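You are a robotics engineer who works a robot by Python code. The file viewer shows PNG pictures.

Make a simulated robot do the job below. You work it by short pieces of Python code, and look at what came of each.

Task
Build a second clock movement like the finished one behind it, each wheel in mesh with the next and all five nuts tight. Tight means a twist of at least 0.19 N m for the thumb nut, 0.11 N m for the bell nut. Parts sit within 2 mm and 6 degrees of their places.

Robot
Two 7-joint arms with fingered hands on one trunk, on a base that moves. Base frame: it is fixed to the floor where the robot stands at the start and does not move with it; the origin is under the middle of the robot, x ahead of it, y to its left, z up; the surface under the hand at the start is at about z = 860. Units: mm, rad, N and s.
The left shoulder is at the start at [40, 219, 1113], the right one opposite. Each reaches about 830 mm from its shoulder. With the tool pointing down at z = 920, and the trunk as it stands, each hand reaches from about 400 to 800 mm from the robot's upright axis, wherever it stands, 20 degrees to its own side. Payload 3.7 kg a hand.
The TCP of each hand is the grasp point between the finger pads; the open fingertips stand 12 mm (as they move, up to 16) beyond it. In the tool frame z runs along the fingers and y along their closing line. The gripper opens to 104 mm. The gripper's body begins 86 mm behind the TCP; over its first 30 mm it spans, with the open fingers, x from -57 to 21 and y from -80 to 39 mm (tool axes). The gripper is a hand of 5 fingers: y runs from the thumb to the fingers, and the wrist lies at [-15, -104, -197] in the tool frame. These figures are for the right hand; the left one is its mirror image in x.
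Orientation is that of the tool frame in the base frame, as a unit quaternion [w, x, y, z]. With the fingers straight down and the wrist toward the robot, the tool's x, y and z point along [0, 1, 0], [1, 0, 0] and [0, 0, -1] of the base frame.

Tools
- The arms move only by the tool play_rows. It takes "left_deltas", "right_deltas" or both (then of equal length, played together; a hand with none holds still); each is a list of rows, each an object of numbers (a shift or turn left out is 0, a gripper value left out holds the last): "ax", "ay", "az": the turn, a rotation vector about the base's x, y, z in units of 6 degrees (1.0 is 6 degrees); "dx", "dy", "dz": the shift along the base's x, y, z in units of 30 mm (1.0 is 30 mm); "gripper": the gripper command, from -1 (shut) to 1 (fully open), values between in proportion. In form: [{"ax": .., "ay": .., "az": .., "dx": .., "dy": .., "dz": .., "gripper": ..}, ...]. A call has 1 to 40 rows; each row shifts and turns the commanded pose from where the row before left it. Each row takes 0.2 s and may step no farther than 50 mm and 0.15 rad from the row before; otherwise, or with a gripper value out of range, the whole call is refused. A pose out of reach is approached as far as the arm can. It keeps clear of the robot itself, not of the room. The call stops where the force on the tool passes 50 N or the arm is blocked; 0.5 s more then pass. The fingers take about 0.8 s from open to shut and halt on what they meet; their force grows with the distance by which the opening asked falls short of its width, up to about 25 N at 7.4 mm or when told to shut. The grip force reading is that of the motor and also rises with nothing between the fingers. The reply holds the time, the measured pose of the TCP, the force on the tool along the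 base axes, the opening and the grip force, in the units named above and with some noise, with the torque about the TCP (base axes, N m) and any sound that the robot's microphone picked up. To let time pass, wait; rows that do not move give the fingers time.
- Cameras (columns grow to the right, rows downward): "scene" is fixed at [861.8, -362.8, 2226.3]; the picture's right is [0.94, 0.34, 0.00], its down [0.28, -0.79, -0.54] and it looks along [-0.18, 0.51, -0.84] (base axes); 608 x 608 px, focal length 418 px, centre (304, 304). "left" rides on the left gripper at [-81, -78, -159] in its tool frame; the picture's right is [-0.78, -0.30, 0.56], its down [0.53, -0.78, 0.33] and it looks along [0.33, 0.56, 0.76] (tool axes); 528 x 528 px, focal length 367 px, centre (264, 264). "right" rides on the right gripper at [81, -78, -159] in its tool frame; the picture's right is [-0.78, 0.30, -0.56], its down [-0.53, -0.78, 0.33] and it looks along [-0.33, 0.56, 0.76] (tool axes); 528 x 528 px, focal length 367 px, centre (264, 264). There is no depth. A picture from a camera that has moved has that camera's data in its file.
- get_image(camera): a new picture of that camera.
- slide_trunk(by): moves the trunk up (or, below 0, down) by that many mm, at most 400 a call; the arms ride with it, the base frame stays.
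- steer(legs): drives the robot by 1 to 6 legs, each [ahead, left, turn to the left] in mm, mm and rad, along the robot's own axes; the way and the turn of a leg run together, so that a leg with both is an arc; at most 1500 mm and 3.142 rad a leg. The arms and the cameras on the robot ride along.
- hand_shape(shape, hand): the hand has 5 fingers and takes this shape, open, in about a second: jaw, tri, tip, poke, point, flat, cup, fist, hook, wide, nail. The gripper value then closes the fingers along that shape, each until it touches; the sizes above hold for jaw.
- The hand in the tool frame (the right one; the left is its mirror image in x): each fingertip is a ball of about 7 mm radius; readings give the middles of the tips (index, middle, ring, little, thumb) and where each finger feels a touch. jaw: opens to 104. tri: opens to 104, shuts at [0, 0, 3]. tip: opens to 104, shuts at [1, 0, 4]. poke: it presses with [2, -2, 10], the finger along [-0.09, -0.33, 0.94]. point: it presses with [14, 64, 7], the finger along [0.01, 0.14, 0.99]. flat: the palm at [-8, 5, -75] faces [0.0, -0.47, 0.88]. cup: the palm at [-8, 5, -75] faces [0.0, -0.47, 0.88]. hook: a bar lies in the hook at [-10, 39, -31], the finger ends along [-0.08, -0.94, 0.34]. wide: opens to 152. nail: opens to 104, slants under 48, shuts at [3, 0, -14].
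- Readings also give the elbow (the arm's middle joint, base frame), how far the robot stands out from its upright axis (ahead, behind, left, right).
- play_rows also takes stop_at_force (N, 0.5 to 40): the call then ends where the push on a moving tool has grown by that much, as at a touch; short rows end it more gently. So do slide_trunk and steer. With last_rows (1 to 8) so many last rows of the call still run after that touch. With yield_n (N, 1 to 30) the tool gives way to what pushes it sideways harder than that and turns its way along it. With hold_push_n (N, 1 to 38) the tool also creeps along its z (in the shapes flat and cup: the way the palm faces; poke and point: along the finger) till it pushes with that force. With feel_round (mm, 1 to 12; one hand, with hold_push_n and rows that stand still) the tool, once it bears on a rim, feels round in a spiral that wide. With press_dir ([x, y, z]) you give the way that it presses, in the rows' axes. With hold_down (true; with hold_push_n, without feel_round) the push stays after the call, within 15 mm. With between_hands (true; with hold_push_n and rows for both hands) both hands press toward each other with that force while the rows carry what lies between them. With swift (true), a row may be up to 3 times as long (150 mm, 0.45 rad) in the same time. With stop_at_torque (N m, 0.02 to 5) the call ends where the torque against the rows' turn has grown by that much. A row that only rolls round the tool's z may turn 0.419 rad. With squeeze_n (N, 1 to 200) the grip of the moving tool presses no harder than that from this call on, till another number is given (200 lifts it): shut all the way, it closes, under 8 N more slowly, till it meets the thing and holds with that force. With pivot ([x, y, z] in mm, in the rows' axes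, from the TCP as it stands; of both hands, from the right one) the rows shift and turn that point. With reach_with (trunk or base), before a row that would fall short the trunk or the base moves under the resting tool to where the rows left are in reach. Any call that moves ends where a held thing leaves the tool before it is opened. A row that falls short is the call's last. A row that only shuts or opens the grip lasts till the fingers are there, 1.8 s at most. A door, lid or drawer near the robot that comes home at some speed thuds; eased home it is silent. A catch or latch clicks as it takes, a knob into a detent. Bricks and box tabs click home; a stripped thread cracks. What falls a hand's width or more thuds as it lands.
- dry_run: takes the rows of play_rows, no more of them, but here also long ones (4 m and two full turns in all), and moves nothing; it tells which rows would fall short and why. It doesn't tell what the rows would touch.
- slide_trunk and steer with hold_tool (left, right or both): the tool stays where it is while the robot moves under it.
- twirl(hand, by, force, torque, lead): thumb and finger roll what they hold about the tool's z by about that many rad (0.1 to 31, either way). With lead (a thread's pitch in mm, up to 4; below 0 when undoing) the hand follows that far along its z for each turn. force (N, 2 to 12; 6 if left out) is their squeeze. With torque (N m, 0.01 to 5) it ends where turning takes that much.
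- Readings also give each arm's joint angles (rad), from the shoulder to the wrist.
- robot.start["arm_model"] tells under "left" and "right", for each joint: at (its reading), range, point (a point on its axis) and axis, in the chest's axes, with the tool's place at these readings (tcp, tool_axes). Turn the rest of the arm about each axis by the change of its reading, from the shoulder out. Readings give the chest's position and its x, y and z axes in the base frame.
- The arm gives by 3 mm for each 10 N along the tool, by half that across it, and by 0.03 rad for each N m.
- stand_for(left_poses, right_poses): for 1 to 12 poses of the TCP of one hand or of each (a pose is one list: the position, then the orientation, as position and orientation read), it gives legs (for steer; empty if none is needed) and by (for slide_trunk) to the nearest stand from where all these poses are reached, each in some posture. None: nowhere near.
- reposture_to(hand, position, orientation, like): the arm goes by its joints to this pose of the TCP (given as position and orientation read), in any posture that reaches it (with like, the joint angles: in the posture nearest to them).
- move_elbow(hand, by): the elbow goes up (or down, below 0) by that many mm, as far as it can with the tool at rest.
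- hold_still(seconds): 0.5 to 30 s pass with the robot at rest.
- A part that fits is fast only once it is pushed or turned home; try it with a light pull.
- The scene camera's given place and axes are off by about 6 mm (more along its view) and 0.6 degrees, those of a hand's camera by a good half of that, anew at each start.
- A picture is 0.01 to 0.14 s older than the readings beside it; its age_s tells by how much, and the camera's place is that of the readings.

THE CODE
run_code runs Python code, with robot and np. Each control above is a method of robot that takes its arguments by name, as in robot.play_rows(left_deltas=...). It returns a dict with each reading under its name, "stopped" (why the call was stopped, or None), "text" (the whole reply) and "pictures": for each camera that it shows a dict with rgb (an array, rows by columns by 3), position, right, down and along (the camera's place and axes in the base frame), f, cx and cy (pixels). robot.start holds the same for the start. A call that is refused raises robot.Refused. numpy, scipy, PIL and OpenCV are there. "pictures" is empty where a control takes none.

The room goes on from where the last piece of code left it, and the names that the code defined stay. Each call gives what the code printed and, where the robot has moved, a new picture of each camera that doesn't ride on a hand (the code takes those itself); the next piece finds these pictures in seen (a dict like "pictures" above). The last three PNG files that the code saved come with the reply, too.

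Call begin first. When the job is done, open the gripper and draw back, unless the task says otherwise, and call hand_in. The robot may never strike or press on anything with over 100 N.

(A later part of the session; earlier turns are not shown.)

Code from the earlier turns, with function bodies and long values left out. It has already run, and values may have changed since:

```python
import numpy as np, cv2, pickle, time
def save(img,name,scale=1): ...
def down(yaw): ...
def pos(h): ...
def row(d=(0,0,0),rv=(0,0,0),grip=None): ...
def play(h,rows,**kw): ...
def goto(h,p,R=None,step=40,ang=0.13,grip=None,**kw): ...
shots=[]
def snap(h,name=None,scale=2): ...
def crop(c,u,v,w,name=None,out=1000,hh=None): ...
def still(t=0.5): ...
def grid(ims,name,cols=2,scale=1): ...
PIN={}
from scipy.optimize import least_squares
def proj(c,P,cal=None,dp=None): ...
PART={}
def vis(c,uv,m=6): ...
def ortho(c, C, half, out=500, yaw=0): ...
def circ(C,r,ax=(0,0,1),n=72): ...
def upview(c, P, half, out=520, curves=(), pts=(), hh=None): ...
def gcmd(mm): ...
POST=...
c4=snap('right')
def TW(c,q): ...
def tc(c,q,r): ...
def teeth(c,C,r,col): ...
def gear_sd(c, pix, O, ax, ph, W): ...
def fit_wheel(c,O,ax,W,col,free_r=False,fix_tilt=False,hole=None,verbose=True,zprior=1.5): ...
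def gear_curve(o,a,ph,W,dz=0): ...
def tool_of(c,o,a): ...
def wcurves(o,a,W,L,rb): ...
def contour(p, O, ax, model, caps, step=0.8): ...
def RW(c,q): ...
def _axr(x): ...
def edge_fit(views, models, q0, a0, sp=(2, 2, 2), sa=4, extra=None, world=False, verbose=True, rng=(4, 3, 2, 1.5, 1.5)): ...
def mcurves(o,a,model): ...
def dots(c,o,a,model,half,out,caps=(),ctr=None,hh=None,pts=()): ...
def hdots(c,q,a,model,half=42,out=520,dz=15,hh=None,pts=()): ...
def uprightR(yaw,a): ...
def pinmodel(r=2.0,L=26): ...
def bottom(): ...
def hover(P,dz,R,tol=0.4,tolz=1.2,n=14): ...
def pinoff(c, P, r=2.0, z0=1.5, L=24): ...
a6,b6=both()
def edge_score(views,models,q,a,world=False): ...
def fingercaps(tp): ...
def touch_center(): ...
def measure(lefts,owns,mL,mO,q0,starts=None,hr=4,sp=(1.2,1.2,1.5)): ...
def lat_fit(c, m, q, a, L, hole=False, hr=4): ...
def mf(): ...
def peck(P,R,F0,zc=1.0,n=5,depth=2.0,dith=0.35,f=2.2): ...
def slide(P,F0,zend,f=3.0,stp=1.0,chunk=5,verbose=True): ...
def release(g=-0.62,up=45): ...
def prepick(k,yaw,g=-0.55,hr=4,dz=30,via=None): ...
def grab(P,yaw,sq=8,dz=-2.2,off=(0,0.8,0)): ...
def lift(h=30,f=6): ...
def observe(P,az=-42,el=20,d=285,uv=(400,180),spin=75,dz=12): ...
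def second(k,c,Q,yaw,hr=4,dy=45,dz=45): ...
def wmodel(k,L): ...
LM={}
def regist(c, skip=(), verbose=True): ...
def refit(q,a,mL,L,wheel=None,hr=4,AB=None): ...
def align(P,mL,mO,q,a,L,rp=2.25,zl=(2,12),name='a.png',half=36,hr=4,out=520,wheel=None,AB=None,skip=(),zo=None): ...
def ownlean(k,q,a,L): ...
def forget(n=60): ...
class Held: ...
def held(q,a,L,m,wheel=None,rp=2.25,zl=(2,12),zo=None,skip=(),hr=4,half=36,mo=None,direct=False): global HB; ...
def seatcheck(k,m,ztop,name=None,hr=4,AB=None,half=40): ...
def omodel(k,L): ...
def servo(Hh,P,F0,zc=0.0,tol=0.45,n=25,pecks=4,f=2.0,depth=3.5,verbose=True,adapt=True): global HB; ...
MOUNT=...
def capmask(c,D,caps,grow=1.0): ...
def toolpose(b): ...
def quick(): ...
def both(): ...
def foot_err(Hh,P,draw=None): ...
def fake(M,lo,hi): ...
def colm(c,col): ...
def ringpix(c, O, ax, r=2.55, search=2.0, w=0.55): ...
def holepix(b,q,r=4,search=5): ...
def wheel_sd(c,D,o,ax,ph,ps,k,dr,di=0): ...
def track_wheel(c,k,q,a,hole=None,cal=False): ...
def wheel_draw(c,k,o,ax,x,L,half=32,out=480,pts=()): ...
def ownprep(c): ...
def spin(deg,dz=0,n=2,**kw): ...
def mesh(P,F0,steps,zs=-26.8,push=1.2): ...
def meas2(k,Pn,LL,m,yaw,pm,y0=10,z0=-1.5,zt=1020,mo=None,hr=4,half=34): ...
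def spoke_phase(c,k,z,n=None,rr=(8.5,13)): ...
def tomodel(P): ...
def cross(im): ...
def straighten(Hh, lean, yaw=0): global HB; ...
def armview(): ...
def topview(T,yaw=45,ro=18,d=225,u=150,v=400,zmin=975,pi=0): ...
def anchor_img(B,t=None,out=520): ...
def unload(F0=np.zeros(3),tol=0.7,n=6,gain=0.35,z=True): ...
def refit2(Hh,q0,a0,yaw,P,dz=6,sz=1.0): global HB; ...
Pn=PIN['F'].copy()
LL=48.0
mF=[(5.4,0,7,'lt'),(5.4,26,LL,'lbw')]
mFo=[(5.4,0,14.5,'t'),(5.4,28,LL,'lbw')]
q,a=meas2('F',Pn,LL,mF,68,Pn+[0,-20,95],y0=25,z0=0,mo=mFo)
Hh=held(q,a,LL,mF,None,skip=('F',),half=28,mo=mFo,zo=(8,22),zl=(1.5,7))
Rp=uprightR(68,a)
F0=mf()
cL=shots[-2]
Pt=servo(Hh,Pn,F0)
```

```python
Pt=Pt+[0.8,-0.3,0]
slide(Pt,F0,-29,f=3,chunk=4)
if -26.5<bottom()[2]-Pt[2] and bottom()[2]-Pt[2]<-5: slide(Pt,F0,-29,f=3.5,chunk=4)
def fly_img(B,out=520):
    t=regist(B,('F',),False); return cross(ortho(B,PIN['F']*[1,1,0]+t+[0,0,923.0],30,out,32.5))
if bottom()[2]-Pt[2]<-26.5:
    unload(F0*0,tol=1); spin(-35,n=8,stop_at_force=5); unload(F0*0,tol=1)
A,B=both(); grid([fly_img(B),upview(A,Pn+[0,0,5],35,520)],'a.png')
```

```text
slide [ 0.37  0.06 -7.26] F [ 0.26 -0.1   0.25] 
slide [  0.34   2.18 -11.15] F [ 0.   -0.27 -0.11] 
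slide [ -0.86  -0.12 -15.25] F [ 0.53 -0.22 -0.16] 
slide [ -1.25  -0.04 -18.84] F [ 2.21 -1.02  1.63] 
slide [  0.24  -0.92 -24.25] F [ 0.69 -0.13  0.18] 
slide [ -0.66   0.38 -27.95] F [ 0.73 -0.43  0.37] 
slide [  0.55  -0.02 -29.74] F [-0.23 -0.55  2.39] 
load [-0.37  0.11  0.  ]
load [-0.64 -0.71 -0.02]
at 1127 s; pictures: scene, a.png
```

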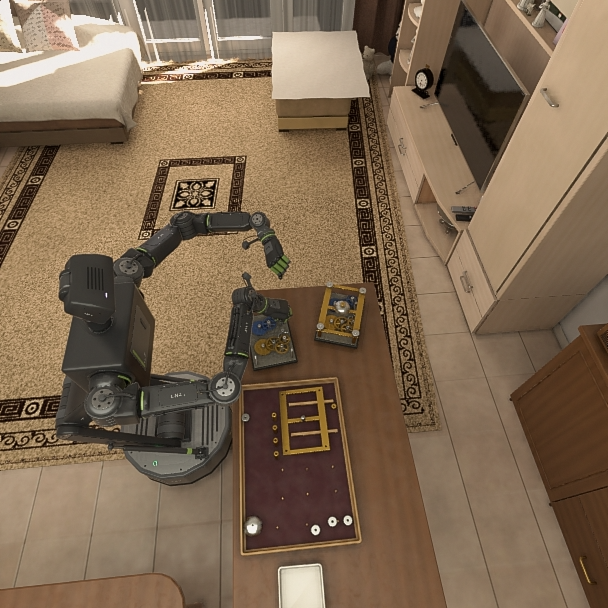

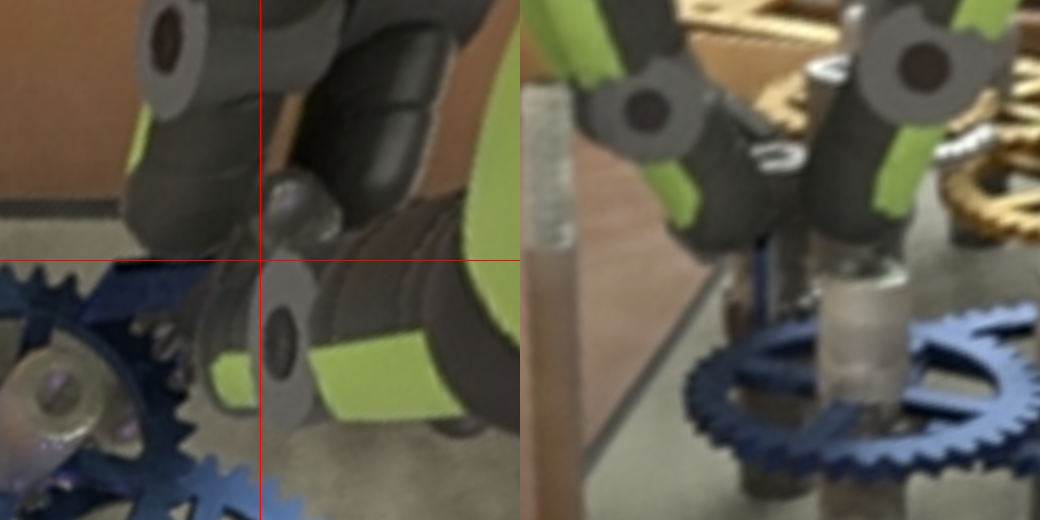

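```python
release(g=-0.68,up=60); MOUNT['F']=930.5; LM['F']=(PIN['F']*[1,1,0]+[0,0,930.5],-1,2.5)
im1=seatcheck('F',mF,930.5)
A,B=topview(np.array([535,305,910.]),yaw=40,ro=15,d=270,u=140,v=360,zmin=1000)
print(regist(B))
grid([cv2.resize(im1,(400,400)),fly_img(B,400),anchor_img(B,out=400)],'a.png',3); save(ortho(B,np.array([528,290,905.]),115,900,32),'b.png')
```

```text
F top z 934.9 (expected 930.5), view shift [ 0.06 -0.19  2.82]
 reg [ 0.97  1.31 -0.05] {'Y1': [0.9, -0.4], 'Y2': [-0.0, 0.0], 'F': [0.0, 0.1], 'B3': [-0.2, -0.0], 'B2': [0.6, 0.2], 'B1': [-0.9, -0.1]}
[ 0.97  1.31 -0.05]
at 1133 s; pictures: scene, a.png, b.png
```

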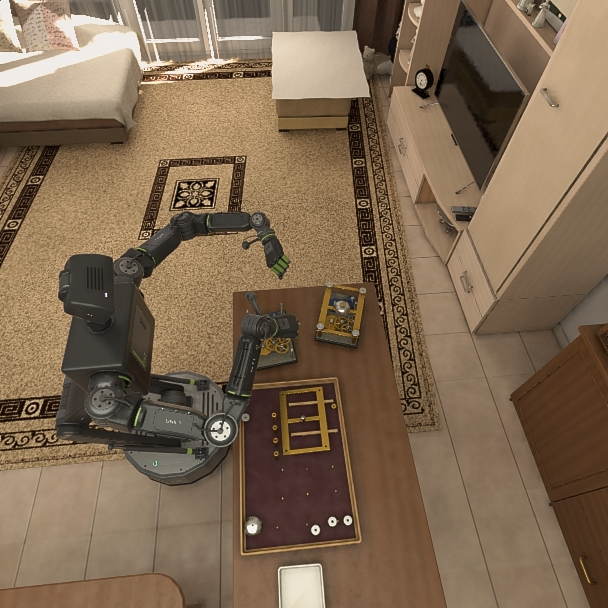

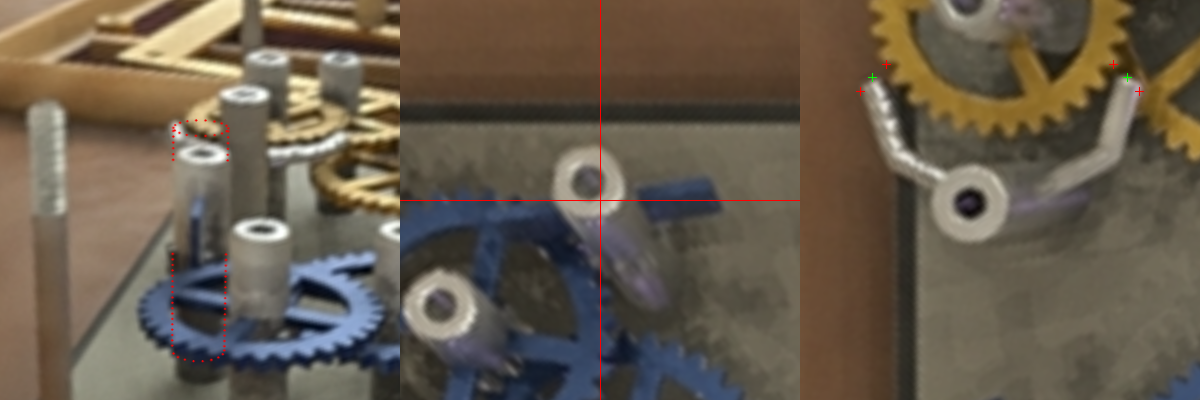

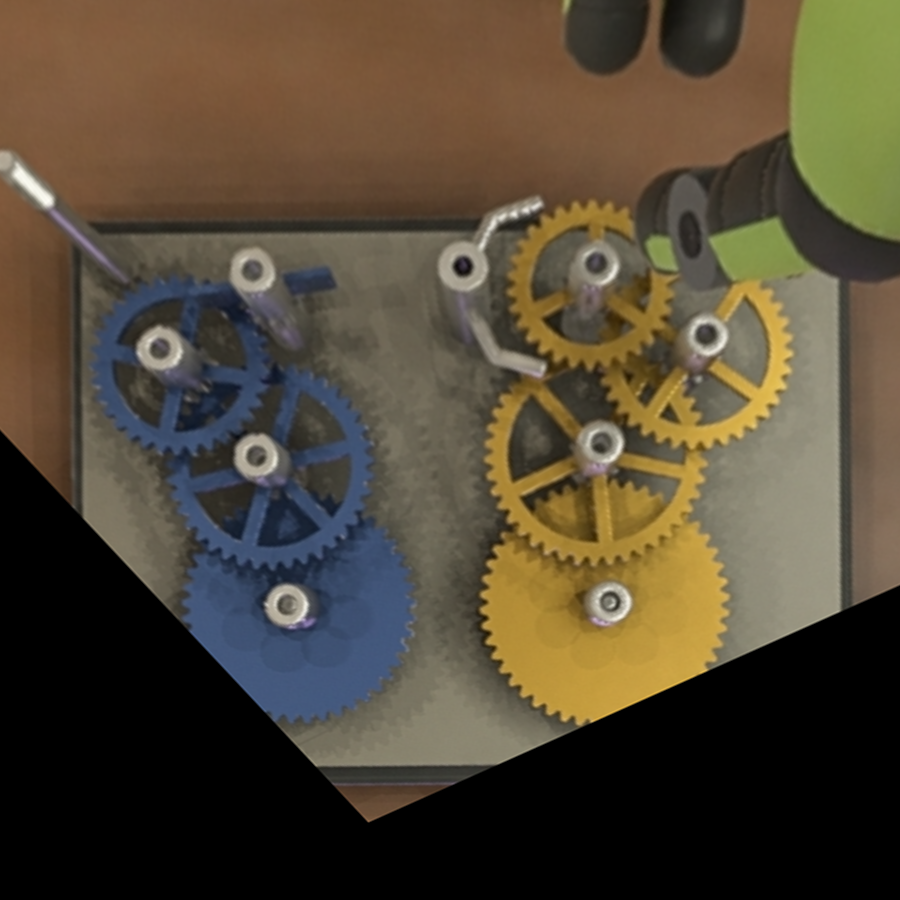

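```python
Ptop=PIN['F']*[1,1,0]+[0,0,930.3]
goto('right',[540,330,985],down(40)); goto('right',Ptop+[0,0,25],down(40),step=15); play('right',[row(grip=-0.64)])
grab(Ptop,40,sq=6,dz=1.0,off=(-0.5,2.0,0)); HB=np.array([*touch_center(),46.5])
A,B=both(); ims=[fly_img(B,400)]
spin(-9,n=3,stop_at_force=4); unload(); A,B=both(); ims.append(fly_img(B,400))
play('right',[row(grip=-0.68),row()]); A,B=both(); ims.append(fly_img(B,400)); grid(ims,'a.png',3)
```

```text
goto off [-2.  -1.3  2. ] 0.4167986234924067
goto off [-0.75  0.12 -3.7 ] 0.36649524409547884
err [ 0.95 -1.12 -0.1 ]
gap 0.3 gf 4.5 [[4.9, 4.2, 4.3], [-6.0, 6.0, 4.6], None, None, [-0.8, -3.3, 5.0]] [-0.94  2.72] [ 0.4  -0.16  0.32]
load [ 0.18  0.18 -0.27]
at 1155 s; pictures: scene, a.png
```

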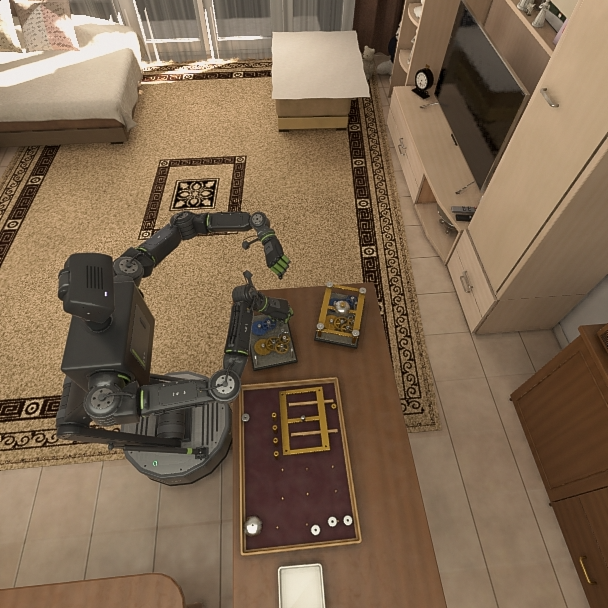

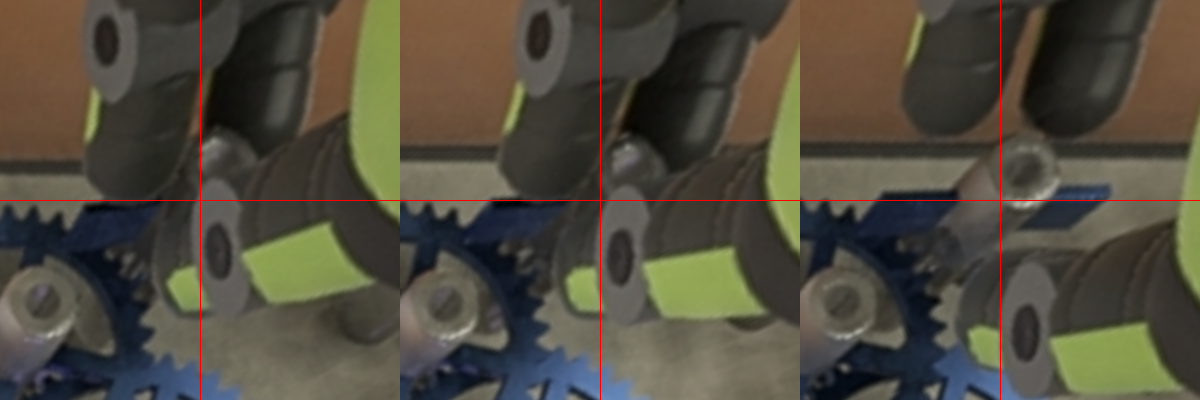

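```python
release(g=-0.68,up=70)
for k_ in POST:
    P=POST[k_].copy()
    for it in range(3):
        rows=[];rhs=[]
        for i in list(range(6,12))+list(range(26,34)):
            c=shots[i]
            if vis(c,proj(c,P),8) and vis(c,proj(c,P-[0,0,16]),8):
                dp,rt=pinoff(c,P,3.0,3,15); rows.append(rt[:2]); rhs.append(dp)
        M=np.array(rows);r_=np.array(rhs); d=least_squares(lambda d:M@d-r_,[0,0],loss='cauchy',f_scale=0.3).x; P[:2]+=d
    POST[k_]=P; print(k_,P,len(r_),(M@d-r_).round(1))
print([np.linalg.norm(POST[a_]-POST[b_]).round(2) for a_,b_ in(('FR','FL'),('NR','NL'),('FR','NR'),('FL','NL'),('FR','NL'),('FL','NR'))])
print([np.linalg.norm(PART[a_]-PART[b_]).round(2) for a_,b_ in(('H3','H2'),('H4','H1'),('H3','H4'),('H2','H1'))])
cL=shots[-4] if shots[-4]['hand']=='left' else shots[-3]
grid([upview(cL,POST['FL']-[0,0,8],14,450,[circ(POST['FL'],2.2),circ(POST['FL']-[0,0,17],3)]),upview(a6,POST['NL']-[0,0,8],14,450,[circ(POST['NL'],2.2),circ(POST['NL']-[0,0,17],3)]),upview(c4,PART['S1']-[0,0,20],32,450,[circ(PART['S1'],7),circ(PART['S1'],3.4),circ(PART['S1']-[0,0,51],7)])],'a.png',3)
```

```text
FR [622.59 237.94 951.  ] 8 [ 0.1  0.  -0.   0.1 -0.1 -0.1 -0.   0. ]
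FL [523.13 394.74 951.  ] 8 [ 0.3  0.   0.  -0.1 -0.1 -0.1  0.2 -0.1]
NL [416.96 327.3  951.  ] 3 [ 0.2 -0.  -0.1]
NR [516.28 170.62 951.  ] 4 [ 0.1 -0.  -0.1  0. ]
[np.float64(185.69), np.float64(185.5), np.float64(125.84), np.float64(125.77), np.float64(224.21), np.float64(224.22)]
[np.float64(185.74), np.float64(185.32), np.float64(125.93), np.float64(125.9)]
at 1158 s; pictures: scene, a.png
```

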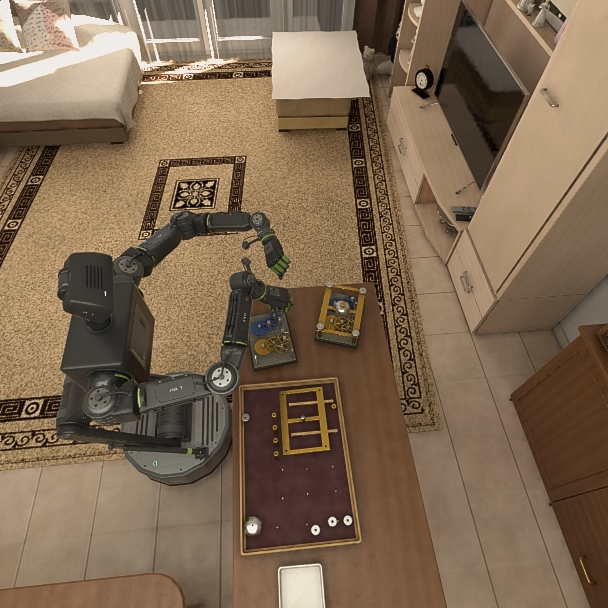

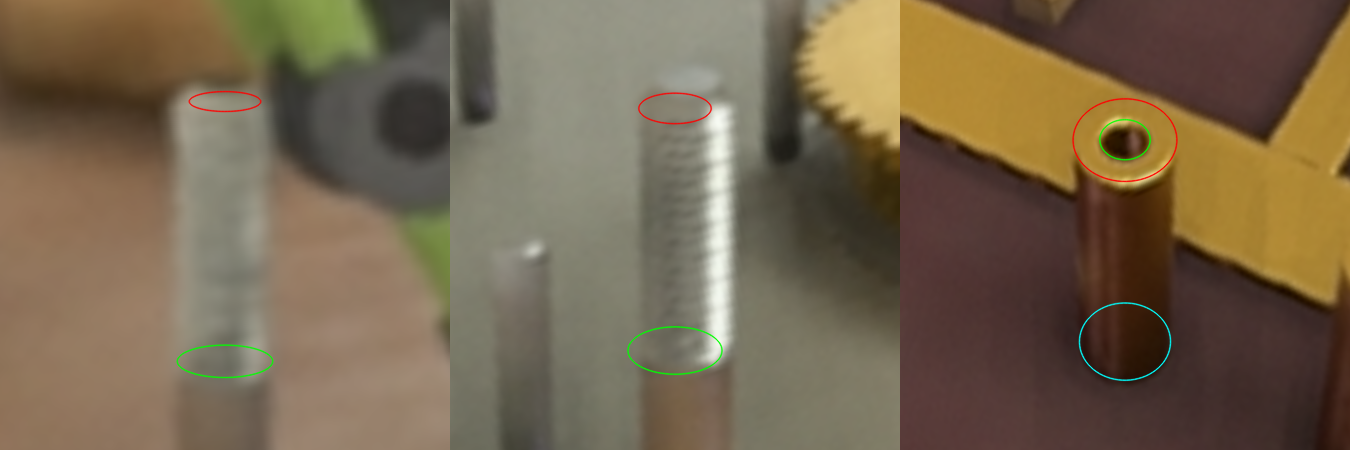

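```python
for k_ in POST: POST[k_][2]=952.0
play('right',[row(grip=-0.48)])
c,Q=prepick('S4',25,g=-0.48,hr=5); P2,c2=second('S4',c,Q,25,hr=5)
observe(POST['FR'],az=-45,el=12,d=290,dz=15,spin=75)
print(Q,P2); grid([upview(c,Q,35,420,pts=[Q]),upview(c2,P2,35,420,pts=[P2])],'a.png')
```

```text
goto off [-2.64 -0.66  3.  ] 0.3405375782728109
seen at [695.32 -94.92 917.38] diff [-1.02  0.82  0.  ]
two views [696.89 -95.23 915.91] [[0.8, -0.7], [-1.0, 0.1]]
goto off [-0.89 -2.37 -2.11] 0.1750800277050042
observer [ 710.   86. 1031.] minz 993 posts 66 axis 101 every row is in reach
[695.32 -94.92 917.38] [696.89 -95.23 915.91]
at 1171 s; pictures: scene, a.png
```

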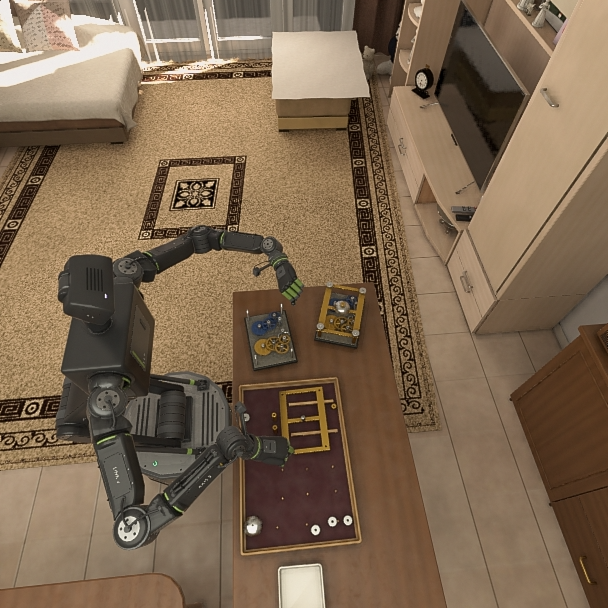

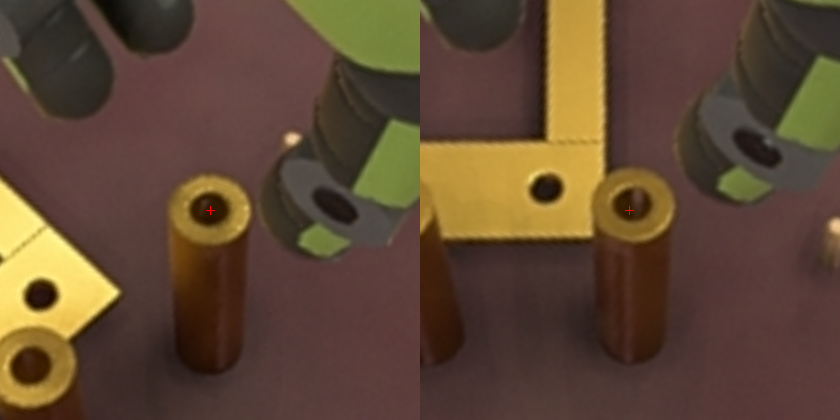

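```python
cg=grab(np.array([695.9,-95.3,917.0]),25,sq=9,dz=-3.0); lift(30); lift(50)
LL=51.0; mS=[(6.85,0,LL,'ltbw')]; mSo=[(6.85,0,LL,'ltbw')]
Pn=POST['FR'].copy()
q,a=meas2('S',Pn,LL,mS,80,Pn+[0,-5,75],y0=15,z0=-3,zt=1035,mo=mSo,hr=5)
Hh=held(q,a,LL,mS,None,rp=3.0,half=30,mo=mSo,zo=(14,40),zl=(2,15),hr=5,direct=True); Rp=uprightR(80,a)
hover(Pn,7,Rp,tol=1,n=3); still(); F0=mf()
print(foot_err(Hh,Pn,'b.png'),Hh.last)
```

```text
err [-0.23 -0.14  0.4 ]
gap 5.1 gf 7.5 [[5.3, 6.7, 3.6], [-6.4, 7.3, 4.4], None, None, [-0.8, -3.8, 2.8]] [-0.75  3.19] [-0.04 -0.2   0.13]
lifted [694.8 -96.1 944.3] [ 0.24  0.49 -0.53] [[3.6, 7.3, 3.0], [-5.8, 7.8, 3.5], None, None, [-0.5, -4.1, 3.3]] gf 9.3
lifted [694.7 -96.1 993.8] [ 0.19  0.47 -0.33] [[5.5, 7.0, 3.8], [-6.0, 8.7, 4.4], None, None, [-0.5, -4.3, 3.1]] gf 9.1
goto off [ 2.21  1.86 -1.3 ] 0.2494127577175099
score 1.269 top [-1.61  3.82 -2.73] lean [0.91 0.55]
score 1.268 top [-1.58  3.79 -2.78] lean [0.95 0.47]
(array([ 1.1 , -0.04]), array([-0.79,  0.71]), np.float64(7.973652530695631), array([-0.11, -0.85])) (array([-1.2 ,  3.93, -2.28]), array([-0.  ,  0.01, -1.  ]))
at 1207 s; pictures: scene, a.png, b.png
```

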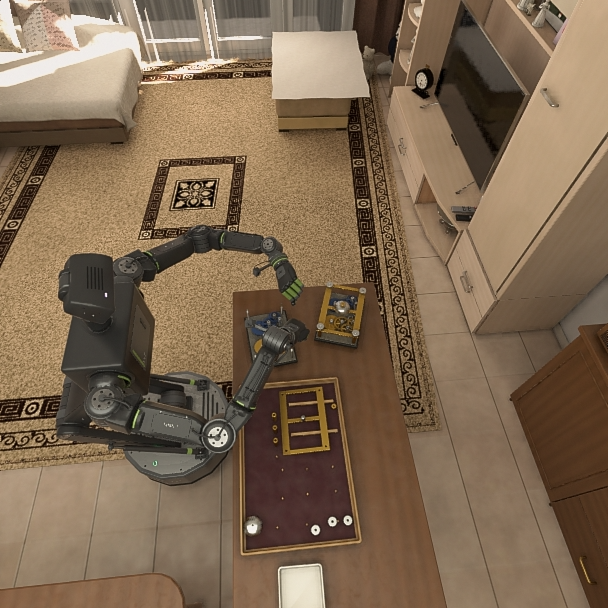

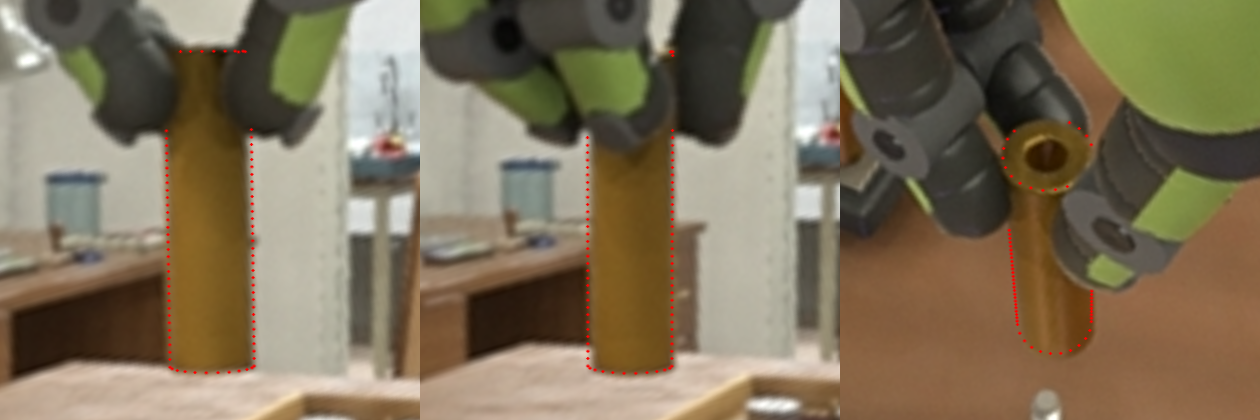

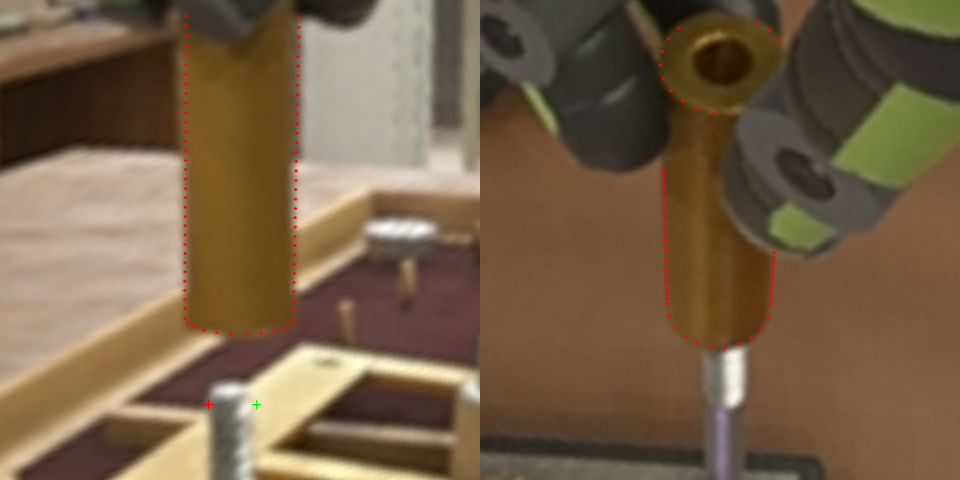

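```python
import inspect,glob,os
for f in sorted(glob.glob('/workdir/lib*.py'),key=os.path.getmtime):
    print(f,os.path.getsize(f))
import re
src={}
for f in sorted(glob.glob('/workdir/lib*.py'),key=os.path.getmtime):
    t=open(f).read()
    parts=re.split(r'(?m)^(?=def |class |[A-Za-z_]+ ?=)',t)
    for p in parts:
        m=re.match(r'(def|class) (\w+)',p)
        if m: src[m.group(2)]=p
for k in ['servo','foot_err','slide','unload','release','hover','grab','lift','prepick','second','meas2','held','mf','observe']:
    print(src.get(k,'?? '+k))
```

```text
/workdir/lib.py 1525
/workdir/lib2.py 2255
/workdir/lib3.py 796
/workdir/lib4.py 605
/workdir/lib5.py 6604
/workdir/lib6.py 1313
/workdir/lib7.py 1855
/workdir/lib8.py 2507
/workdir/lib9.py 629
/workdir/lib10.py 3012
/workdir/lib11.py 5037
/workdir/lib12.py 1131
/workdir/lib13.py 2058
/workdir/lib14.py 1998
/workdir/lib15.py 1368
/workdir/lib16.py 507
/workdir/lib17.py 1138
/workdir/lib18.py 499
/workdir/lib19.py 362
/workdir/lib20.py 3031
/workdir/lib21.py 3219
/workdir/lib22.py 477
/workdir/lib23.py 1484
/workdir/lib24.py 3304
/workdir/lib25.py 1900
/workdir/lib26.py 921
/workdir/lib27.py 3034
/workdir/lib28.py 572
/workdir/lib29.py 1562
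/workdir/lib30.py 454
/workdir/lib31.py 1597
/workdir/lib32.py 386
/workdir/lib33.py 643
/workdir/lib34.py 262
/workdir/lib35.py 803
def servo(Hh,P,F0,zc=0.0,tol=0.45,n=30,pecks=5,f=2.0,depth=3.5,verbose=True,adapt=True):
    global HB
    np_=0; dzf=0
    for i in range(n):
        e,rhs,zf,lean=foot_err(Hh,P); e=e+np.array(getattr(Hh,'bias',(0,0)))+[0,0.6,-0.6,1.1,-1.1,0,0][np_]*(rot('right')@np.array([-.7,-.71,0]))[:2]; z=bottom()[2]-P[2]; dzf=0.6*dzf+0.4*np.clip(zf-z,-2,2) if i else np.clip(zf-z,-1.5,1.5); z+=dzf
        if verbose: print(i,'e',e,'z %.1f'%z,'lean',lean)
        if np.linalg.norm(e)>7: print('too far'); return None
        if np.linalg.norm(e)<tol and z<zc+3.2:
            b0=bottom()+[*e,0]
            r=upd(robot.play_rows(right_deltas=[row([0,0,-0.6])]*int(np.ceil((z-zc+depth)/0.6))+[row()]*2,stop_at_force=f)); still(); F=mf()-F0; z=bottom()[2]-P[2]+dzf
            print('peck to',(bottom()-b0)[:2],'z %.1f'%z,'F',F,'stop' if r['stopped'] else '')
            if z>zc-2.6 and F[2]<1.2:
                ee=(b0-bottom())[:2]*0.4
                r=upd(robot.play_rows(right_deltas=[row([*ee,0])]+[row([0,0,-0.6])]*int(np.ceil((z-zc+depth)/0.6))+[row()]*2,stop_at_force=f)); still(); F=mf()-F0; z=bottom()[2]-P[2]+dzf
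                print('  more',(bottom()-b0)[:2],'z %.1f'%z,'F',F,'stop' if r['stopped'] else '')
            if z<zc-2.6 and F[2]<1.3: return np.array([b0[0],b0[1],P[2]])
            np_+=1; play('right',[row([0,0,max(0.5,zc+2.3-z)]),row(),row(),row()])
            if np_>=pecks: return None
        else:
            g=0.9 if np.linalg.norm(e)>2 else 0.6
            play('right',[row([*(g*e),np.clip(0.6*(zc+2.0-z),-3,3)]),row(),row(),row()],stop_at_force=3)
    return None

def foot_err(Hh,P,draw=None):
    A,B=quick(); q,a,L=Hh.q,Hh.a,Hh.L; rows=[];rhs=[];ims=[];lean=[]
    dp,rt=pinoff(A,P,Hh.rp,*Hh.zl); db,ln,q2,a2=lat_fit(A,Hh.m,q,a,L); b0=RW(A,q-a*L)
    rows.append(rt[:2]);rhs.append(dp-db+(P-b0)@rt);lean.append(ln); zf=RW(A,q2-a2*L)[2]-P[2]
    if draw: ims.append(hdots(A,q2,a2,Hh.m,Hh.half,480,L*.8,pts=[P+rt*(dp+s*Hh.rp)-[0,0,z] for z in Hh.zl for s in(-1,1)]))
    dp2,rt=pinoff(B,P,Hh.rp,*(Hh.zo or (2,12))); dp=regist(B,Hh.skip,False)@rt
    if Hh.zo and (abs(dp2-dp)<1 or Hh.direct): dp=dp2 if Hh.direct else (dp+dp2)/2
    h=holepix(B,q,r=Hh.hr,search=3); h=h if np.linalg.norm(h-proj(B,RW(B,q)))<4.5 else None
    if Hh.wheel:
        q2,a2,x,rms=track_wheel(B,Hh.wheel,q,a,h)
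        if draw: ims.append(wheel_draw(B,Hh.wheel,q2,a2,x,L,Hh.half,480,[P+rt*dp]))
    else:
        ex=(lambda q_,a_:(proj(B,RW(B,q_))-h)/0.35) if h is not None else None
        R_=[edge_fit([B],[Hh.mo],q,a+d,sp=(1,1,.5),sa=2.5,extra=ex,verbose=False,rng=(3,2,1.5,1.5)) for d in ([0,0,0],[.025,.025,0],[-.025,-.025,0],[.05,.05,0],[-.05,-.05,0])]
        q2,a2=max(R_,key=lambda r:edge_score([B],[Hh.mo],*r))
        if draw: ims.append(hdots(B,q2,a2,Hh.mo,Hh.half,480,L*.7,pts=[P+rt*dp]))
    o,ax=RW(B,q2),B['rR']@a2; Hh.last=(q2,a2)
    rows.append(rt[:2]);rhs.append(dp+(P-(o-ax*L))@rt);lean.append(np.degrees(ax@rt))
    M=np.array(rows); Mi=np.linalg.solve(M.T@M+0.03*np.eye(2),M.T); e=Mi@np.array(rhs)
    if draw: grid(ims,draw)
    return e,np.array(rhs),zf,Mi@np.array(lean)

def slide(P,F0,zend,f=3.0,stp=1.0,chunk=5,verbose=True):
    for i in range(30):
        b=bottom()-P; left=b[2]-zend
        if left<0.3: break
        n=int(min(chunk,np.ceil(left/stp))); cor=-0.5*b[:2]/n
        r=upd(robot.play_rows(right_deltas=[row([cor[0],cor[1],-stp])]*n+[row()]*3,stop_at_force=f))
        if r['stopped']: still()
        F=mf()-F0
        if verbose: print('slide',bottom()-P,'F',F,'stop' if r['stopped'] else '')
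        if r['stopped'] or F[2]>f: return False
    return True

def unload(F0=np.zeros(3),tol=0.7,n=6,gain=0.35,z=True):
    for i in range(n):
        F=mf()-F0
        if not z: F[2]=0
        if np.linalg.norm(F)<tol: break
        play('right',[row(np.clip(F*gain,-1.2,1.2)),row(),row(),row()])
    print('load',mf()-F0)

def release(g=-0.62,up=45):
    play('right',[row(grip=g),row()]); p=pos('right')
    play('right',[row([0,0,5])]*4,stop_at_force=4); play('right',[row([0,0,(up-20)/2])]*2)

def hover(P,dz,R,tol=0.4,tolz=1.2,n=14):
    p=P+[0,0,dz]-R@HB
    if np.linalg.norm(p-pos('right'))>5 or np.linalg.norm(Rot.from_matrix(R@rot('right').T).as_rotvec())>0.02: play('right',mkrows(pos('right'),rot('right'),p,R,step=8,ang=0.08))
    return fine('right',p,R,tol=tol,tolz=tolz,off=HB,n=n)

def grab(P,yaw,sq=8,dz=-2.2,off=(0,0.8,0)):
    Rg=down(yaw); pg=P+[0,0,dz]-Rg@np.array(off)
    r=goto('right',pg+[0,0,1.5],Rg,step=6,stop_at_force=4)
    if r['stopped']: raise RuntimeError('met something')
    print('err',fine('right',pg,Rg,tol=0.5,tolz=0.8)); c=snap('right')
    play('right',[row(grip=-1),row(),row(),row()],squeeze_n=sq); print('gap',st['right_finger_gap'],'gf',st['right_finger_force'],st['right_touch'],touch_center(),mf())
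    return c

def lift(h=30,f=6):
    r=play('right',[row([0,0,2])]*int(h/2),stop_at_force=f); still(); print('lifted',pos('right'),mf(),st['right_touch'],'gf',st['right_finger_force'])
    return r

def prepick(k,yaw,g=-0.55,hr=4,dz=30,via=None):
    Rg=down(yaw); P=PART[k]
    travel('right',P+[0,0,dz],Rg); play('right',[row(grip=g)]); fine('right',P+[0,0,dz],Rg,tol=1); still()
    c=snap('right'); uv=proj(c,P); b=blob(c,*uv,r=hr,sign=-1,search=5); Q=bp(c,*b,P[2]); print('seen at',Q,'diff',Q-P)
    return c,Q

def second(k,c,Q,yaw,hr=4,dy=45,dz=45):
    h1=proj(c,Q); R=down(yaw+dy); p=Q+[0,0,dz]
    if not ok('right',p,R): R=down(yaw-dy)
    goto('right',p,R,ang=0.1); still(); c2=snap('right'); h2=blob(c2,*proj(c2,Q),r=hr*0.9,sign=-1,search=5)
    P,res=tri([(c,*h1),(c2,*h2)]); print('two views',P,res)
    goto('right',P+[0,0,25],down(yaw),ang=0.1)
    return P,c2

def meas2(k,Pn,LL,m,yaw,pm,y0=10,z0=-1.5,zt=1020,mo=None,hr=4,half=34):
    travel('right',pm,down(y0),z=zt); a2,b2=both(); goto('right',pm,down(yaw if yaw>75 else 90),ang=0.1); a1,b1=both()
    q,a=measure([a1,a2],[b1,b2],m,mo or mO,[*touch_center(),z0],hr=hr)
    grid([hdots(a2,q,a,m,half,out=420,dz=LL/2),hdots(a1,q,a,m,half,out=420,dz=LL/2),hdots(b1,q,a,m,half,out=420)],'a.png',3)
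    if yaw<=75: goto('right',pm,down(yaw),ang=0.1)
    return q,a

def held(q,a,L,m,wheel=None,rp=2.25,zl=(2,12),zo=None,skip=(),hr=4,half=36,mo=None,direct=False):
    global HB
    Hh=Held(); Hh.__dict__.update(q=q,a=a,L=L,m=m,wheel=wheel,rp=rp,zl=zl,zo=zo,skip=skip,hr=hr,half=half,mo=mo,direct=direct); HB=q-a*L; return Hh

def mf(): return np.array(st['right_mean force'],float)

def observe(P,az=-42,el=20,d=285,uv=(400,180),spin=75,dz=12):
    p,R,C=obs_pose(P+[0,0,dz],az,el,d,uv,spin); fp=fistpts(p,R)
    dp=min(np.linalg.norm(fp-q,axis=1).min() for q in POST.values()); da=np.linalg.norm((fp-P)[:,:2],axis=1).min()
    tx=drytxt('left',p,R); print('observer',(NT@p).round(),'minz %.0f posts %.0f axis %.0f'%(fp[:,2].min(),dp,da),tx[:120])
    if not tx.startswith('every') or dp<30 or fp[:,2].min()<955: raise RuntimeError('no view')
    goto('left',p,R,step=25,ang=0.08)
at 1207 s; pictures: none, as the robot has not moved
```

```python
Pt=servo(Hh,Pn,F0); print(Pt)
foot_err(Hh,Pn,'a.png')
```

```text
0 e [1.01 0.01] z 8.0 lean [-0.23 -0.77]
1 e [0.27 0.4 ] z 4.7 lean [1.78 0.72]
2 e [-0.12 -0.43] z 3.1 lean [1.7  0.84]
peck to [ 0.62 -1.06] z -0.9 F [-0.14 -0.09 -0.27] stop
  more [ 1.22 -0.37] z -4.7 F [-0.67 -0.26 -0.4 ] 
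[624.   237.58 952.  ]
at 1214 s; pictures: scene, a.png
```

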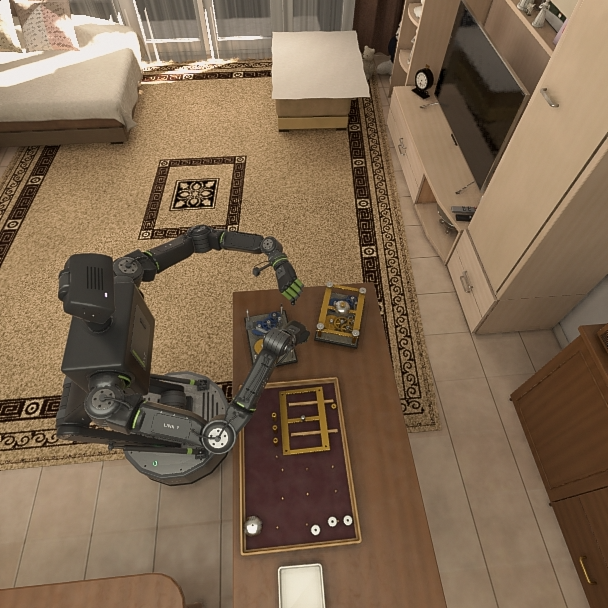

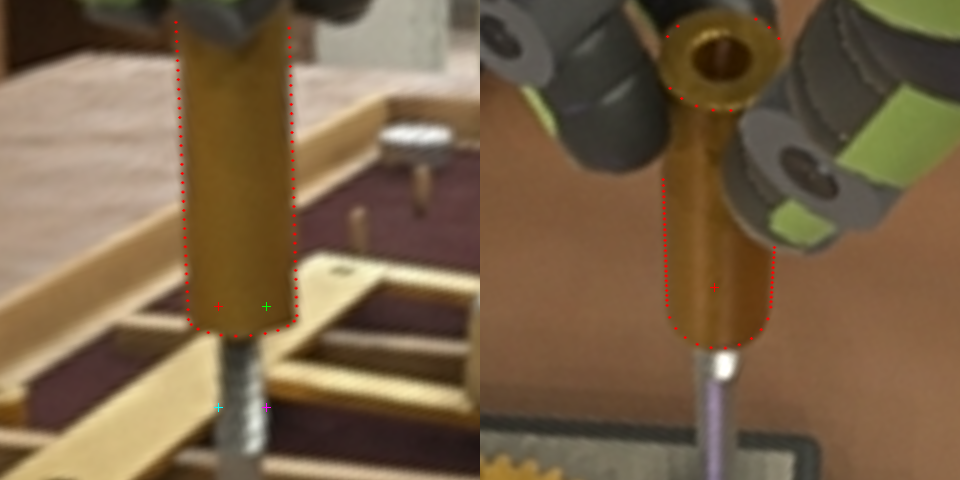

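```python
ok_=slide(Pt,F0,-45,f=3,chunk=7); print(ok_,pos('right'))
A_,B_=both(); save(A_['rgb'],'a.png') if False else None
grid([crop(A_,*proj(A_,Pn-[0,0,25]),90,480) if False else A_['rgb'],B_['rgb']],'a.png') if False else None
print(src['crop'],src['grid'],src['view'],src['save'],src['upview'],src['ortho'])
```

```text
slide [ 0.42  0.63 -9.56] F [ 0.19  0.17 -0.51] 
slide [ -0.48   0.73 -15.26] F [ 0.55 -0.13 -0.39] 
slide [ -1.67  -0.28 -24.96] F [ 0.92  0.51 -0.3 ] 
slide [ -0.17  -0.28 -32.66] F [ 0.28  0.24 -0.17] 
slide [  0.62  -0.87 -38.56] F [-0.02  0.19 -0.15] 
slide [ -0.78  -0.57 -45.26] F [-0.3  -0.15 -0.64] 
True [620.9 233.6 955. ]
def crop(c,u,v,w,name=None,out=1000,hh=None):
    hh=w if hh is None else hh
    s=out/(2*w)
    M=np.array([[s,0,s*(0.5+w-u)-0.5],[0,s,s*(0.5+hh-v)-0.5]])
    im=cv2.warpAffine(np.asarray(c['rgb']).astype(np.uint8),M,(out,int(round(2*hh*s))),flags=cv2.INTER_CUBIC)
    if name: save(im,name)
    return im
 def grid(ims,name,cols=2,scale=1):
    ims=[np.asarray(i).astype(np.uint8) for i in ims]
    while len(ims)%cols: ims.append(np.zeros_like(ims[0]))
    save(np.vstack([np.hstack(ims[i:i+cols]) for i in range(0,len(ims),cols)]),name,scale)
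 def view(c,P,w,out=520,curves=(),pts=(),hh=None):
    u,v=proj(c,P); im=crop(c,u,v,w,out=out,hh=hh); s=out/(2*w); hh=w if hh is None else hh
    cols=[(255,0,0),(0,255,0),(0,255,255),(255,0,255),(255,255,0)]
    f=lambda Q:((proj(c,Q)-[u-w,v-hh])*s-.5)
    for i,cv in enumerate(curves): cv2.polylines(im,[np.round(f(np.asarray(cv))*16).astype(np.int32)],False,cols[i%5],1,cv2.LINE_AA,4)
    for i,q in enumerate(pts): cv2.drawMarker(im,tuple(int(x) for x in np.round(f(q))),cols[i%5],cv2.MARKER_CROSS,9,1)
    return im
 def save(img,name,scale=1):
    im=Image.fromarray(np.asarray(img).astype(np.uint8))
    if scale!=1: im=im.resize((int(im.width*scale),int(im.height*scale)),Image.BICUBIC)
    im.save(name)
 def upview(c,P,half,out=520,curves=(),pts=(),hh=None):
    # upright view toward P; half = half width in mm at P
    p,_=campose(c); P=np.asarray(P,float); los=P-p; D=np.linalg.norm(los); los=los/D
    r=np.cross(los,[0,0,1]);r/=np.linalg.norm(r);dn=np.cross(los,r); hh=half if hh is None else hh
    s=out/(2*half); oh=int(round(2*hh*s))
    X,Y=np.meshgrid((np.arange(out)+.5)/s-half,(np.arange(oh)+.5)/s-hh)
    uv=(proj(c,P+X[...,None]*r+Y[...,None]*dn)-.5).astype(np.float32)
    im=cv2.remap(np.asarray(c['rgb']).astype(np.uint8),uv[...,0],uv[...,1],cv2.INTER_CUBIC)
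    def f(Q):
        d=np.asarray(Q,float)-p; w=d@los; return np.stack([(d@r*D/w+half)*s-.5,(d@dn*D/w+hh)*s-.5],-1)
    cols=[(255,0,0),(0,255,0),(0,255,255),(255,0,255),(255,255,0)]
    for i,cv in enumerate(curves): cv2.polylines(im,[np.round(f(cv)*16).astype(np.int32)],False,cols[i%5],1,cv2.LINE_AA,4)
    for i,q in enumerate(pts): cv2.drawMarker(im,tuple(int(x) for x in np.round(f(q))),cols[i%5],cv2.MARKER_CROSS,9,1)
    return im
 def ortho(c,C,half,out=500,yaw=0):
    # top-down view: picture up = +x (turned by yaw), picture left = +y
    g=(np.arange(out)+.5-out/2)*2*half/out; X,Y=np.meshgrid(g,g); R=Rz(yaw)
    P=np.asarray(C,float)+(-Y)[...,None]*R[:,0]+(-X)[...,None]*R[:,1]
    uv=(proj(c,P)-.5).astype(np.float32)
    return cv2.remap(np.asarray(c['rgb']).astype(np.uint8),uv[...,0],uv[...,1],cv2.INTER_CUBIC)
at 1228 s; pictures: scene
```

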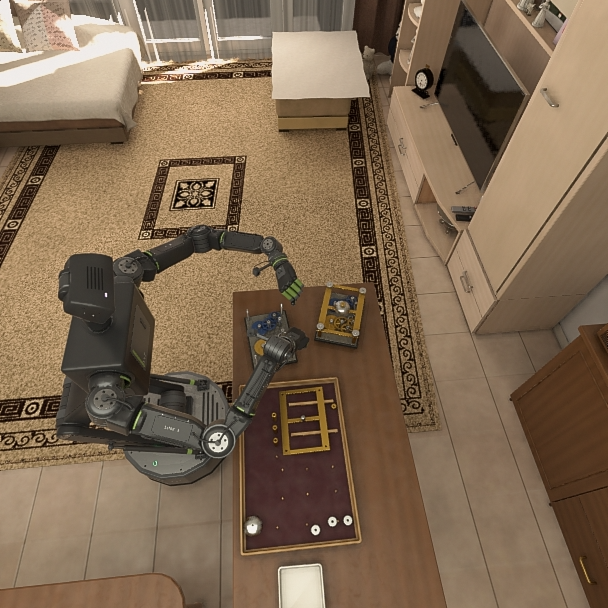

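```python
ok_=slide(Pt,F0,-72,f=2.5,chunk=7); print(ok_,pos('right'))
A_,B_=both(); grid([upview(A_,Pn-[0,0,35],60,520,pts=[Pn,Pn-[0,0,69.2]]),B_['rgb'][:520,:520]],'a.png')
```

```text
slide [  1.62  -0.96 -50.27] F [-1.03  0.29 -0.73] stop
False [623.4 233.2 950. ]
at 1231 s; pictures: scene, a.png
```

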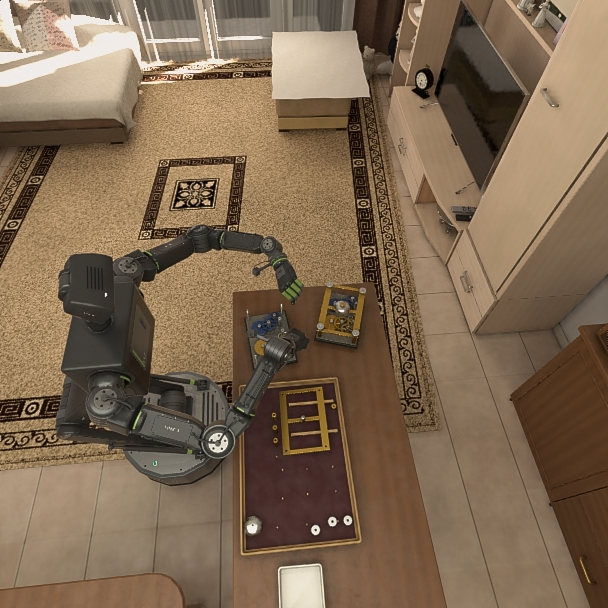

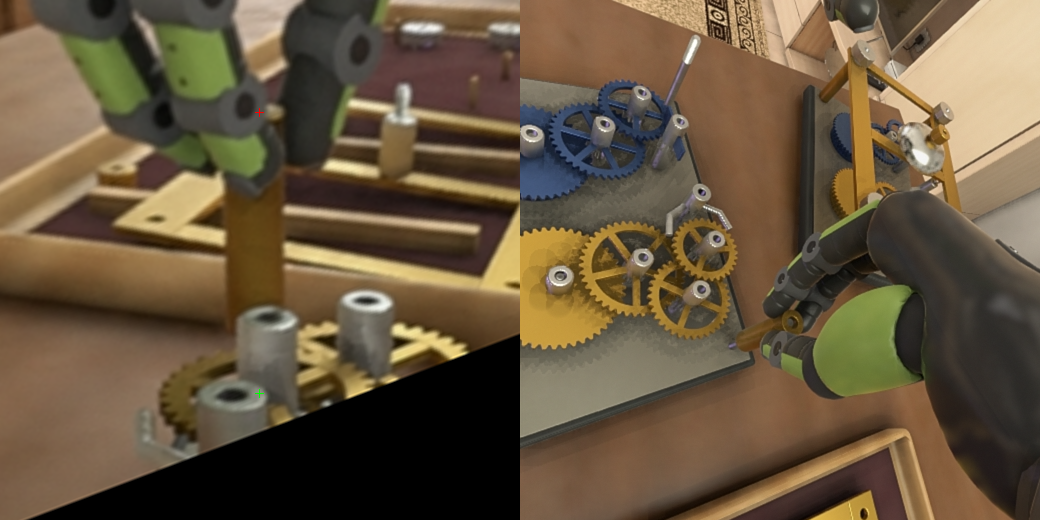

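```python
def slide2(P,F0,zend,f=3.0,stp=1.0,chunk=7,tries=4):
    for j in range(tries):
        if slide(P,F0,zend,f=f,stp=stp,chunk=chunk): return 'end'
        F=mf()-F0
        if F[2]>1.2: return 'bears'
        if np.linalg.norm(F[:2])>1.0: play('right',[row([*np.clip(F[:2]*0.5,-1,1),0]),row(),row()])
    return 'stops'
print(slide2(Pt,F0,-72,f=3),pos('right'))
A_,B_=both(); grid([upview(A_,Pn-[0,0,25],60,520,pts=[Pn,Pn-[0,0,69.2]]),upview(B_,Pn-[0,0,40],50,520)],'a.png')
```

```text
slide [ -0.78   1.33 -56.86] F [-0.36 -0.73 -0.6 ] 
slide [ -0.97  -0.38 -64.66] F [-0.92  0.51  0.  ] 
slide [  0.63  -0.28 -69.96] F [-2.92  0.06  1.51] 
slide [  0.34  -0.47 -69.75] F [-1.19  1.03  0.29] stop
slide [  0.05   1.12 -70.64] F [-0.63 -0.3   3.86] 
bears [621.8 235.  929.6]
at 1243 s; pictures: scene, a.png
```

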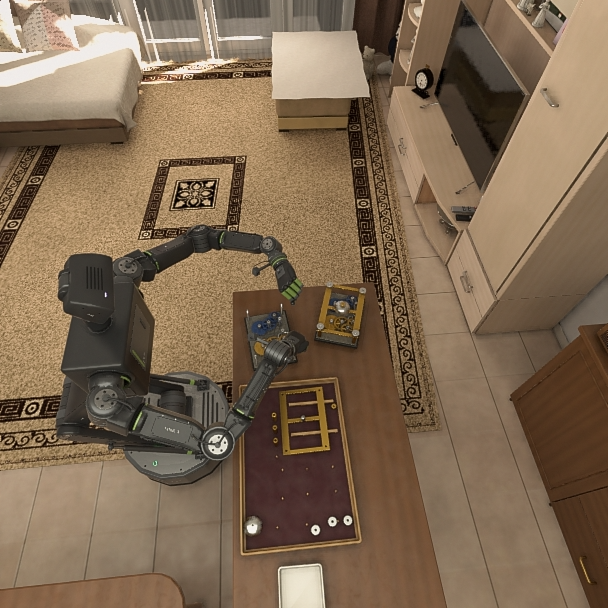

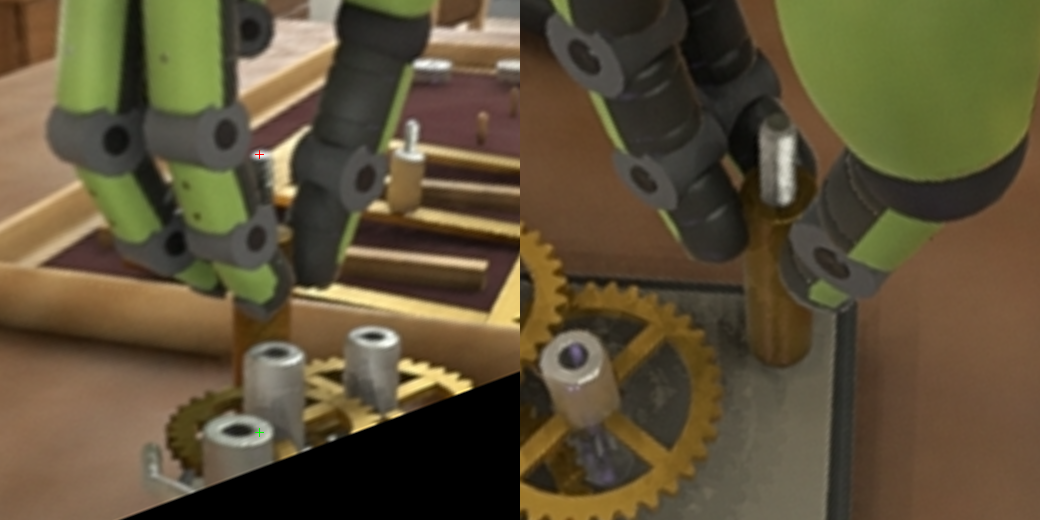

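```python
for k,P in POST.items():
    d=sorted([(round(float(np.linalg.norm((np.array(q)-P)[:2])),1),n,round(float(np.degrees(np.arctan2(q[1]-P[1],q[0]-P[0]))))) for n,q in PIN.items()])[:3]
    print(k,d)
unload(F0)
release(g=-0.6,up=60)
A_,B_=both(); grid([upview(A_,Pn-[0,0,25],60,520,pts=[Pn,Pn-[0,0,18],Pn-[0,0,69.2]]),upview(B_,Pn-[0,0,40],50,520)],'a.png')
```

```text
FR [(44.0, 'Y3', 166), (60.3, 'Y4', 137), (78.5, 'Y2', 166)]
FL [(40.6, 'B3', -111), (50.2, 'F', -76), (72.8, 'B2', -109)]
NL [(60.9, 'B1', -25), (82.0, 'B2', -1), (96.4, 'B3', 18)]
NR [(63.4, 'Y1', 91), (90.8, 'Y2', 71), (100.8, 'Y3', 51)]
load [-0.22 -0.2   0.75]
at 1252 s; pictures: scene, a.png
```

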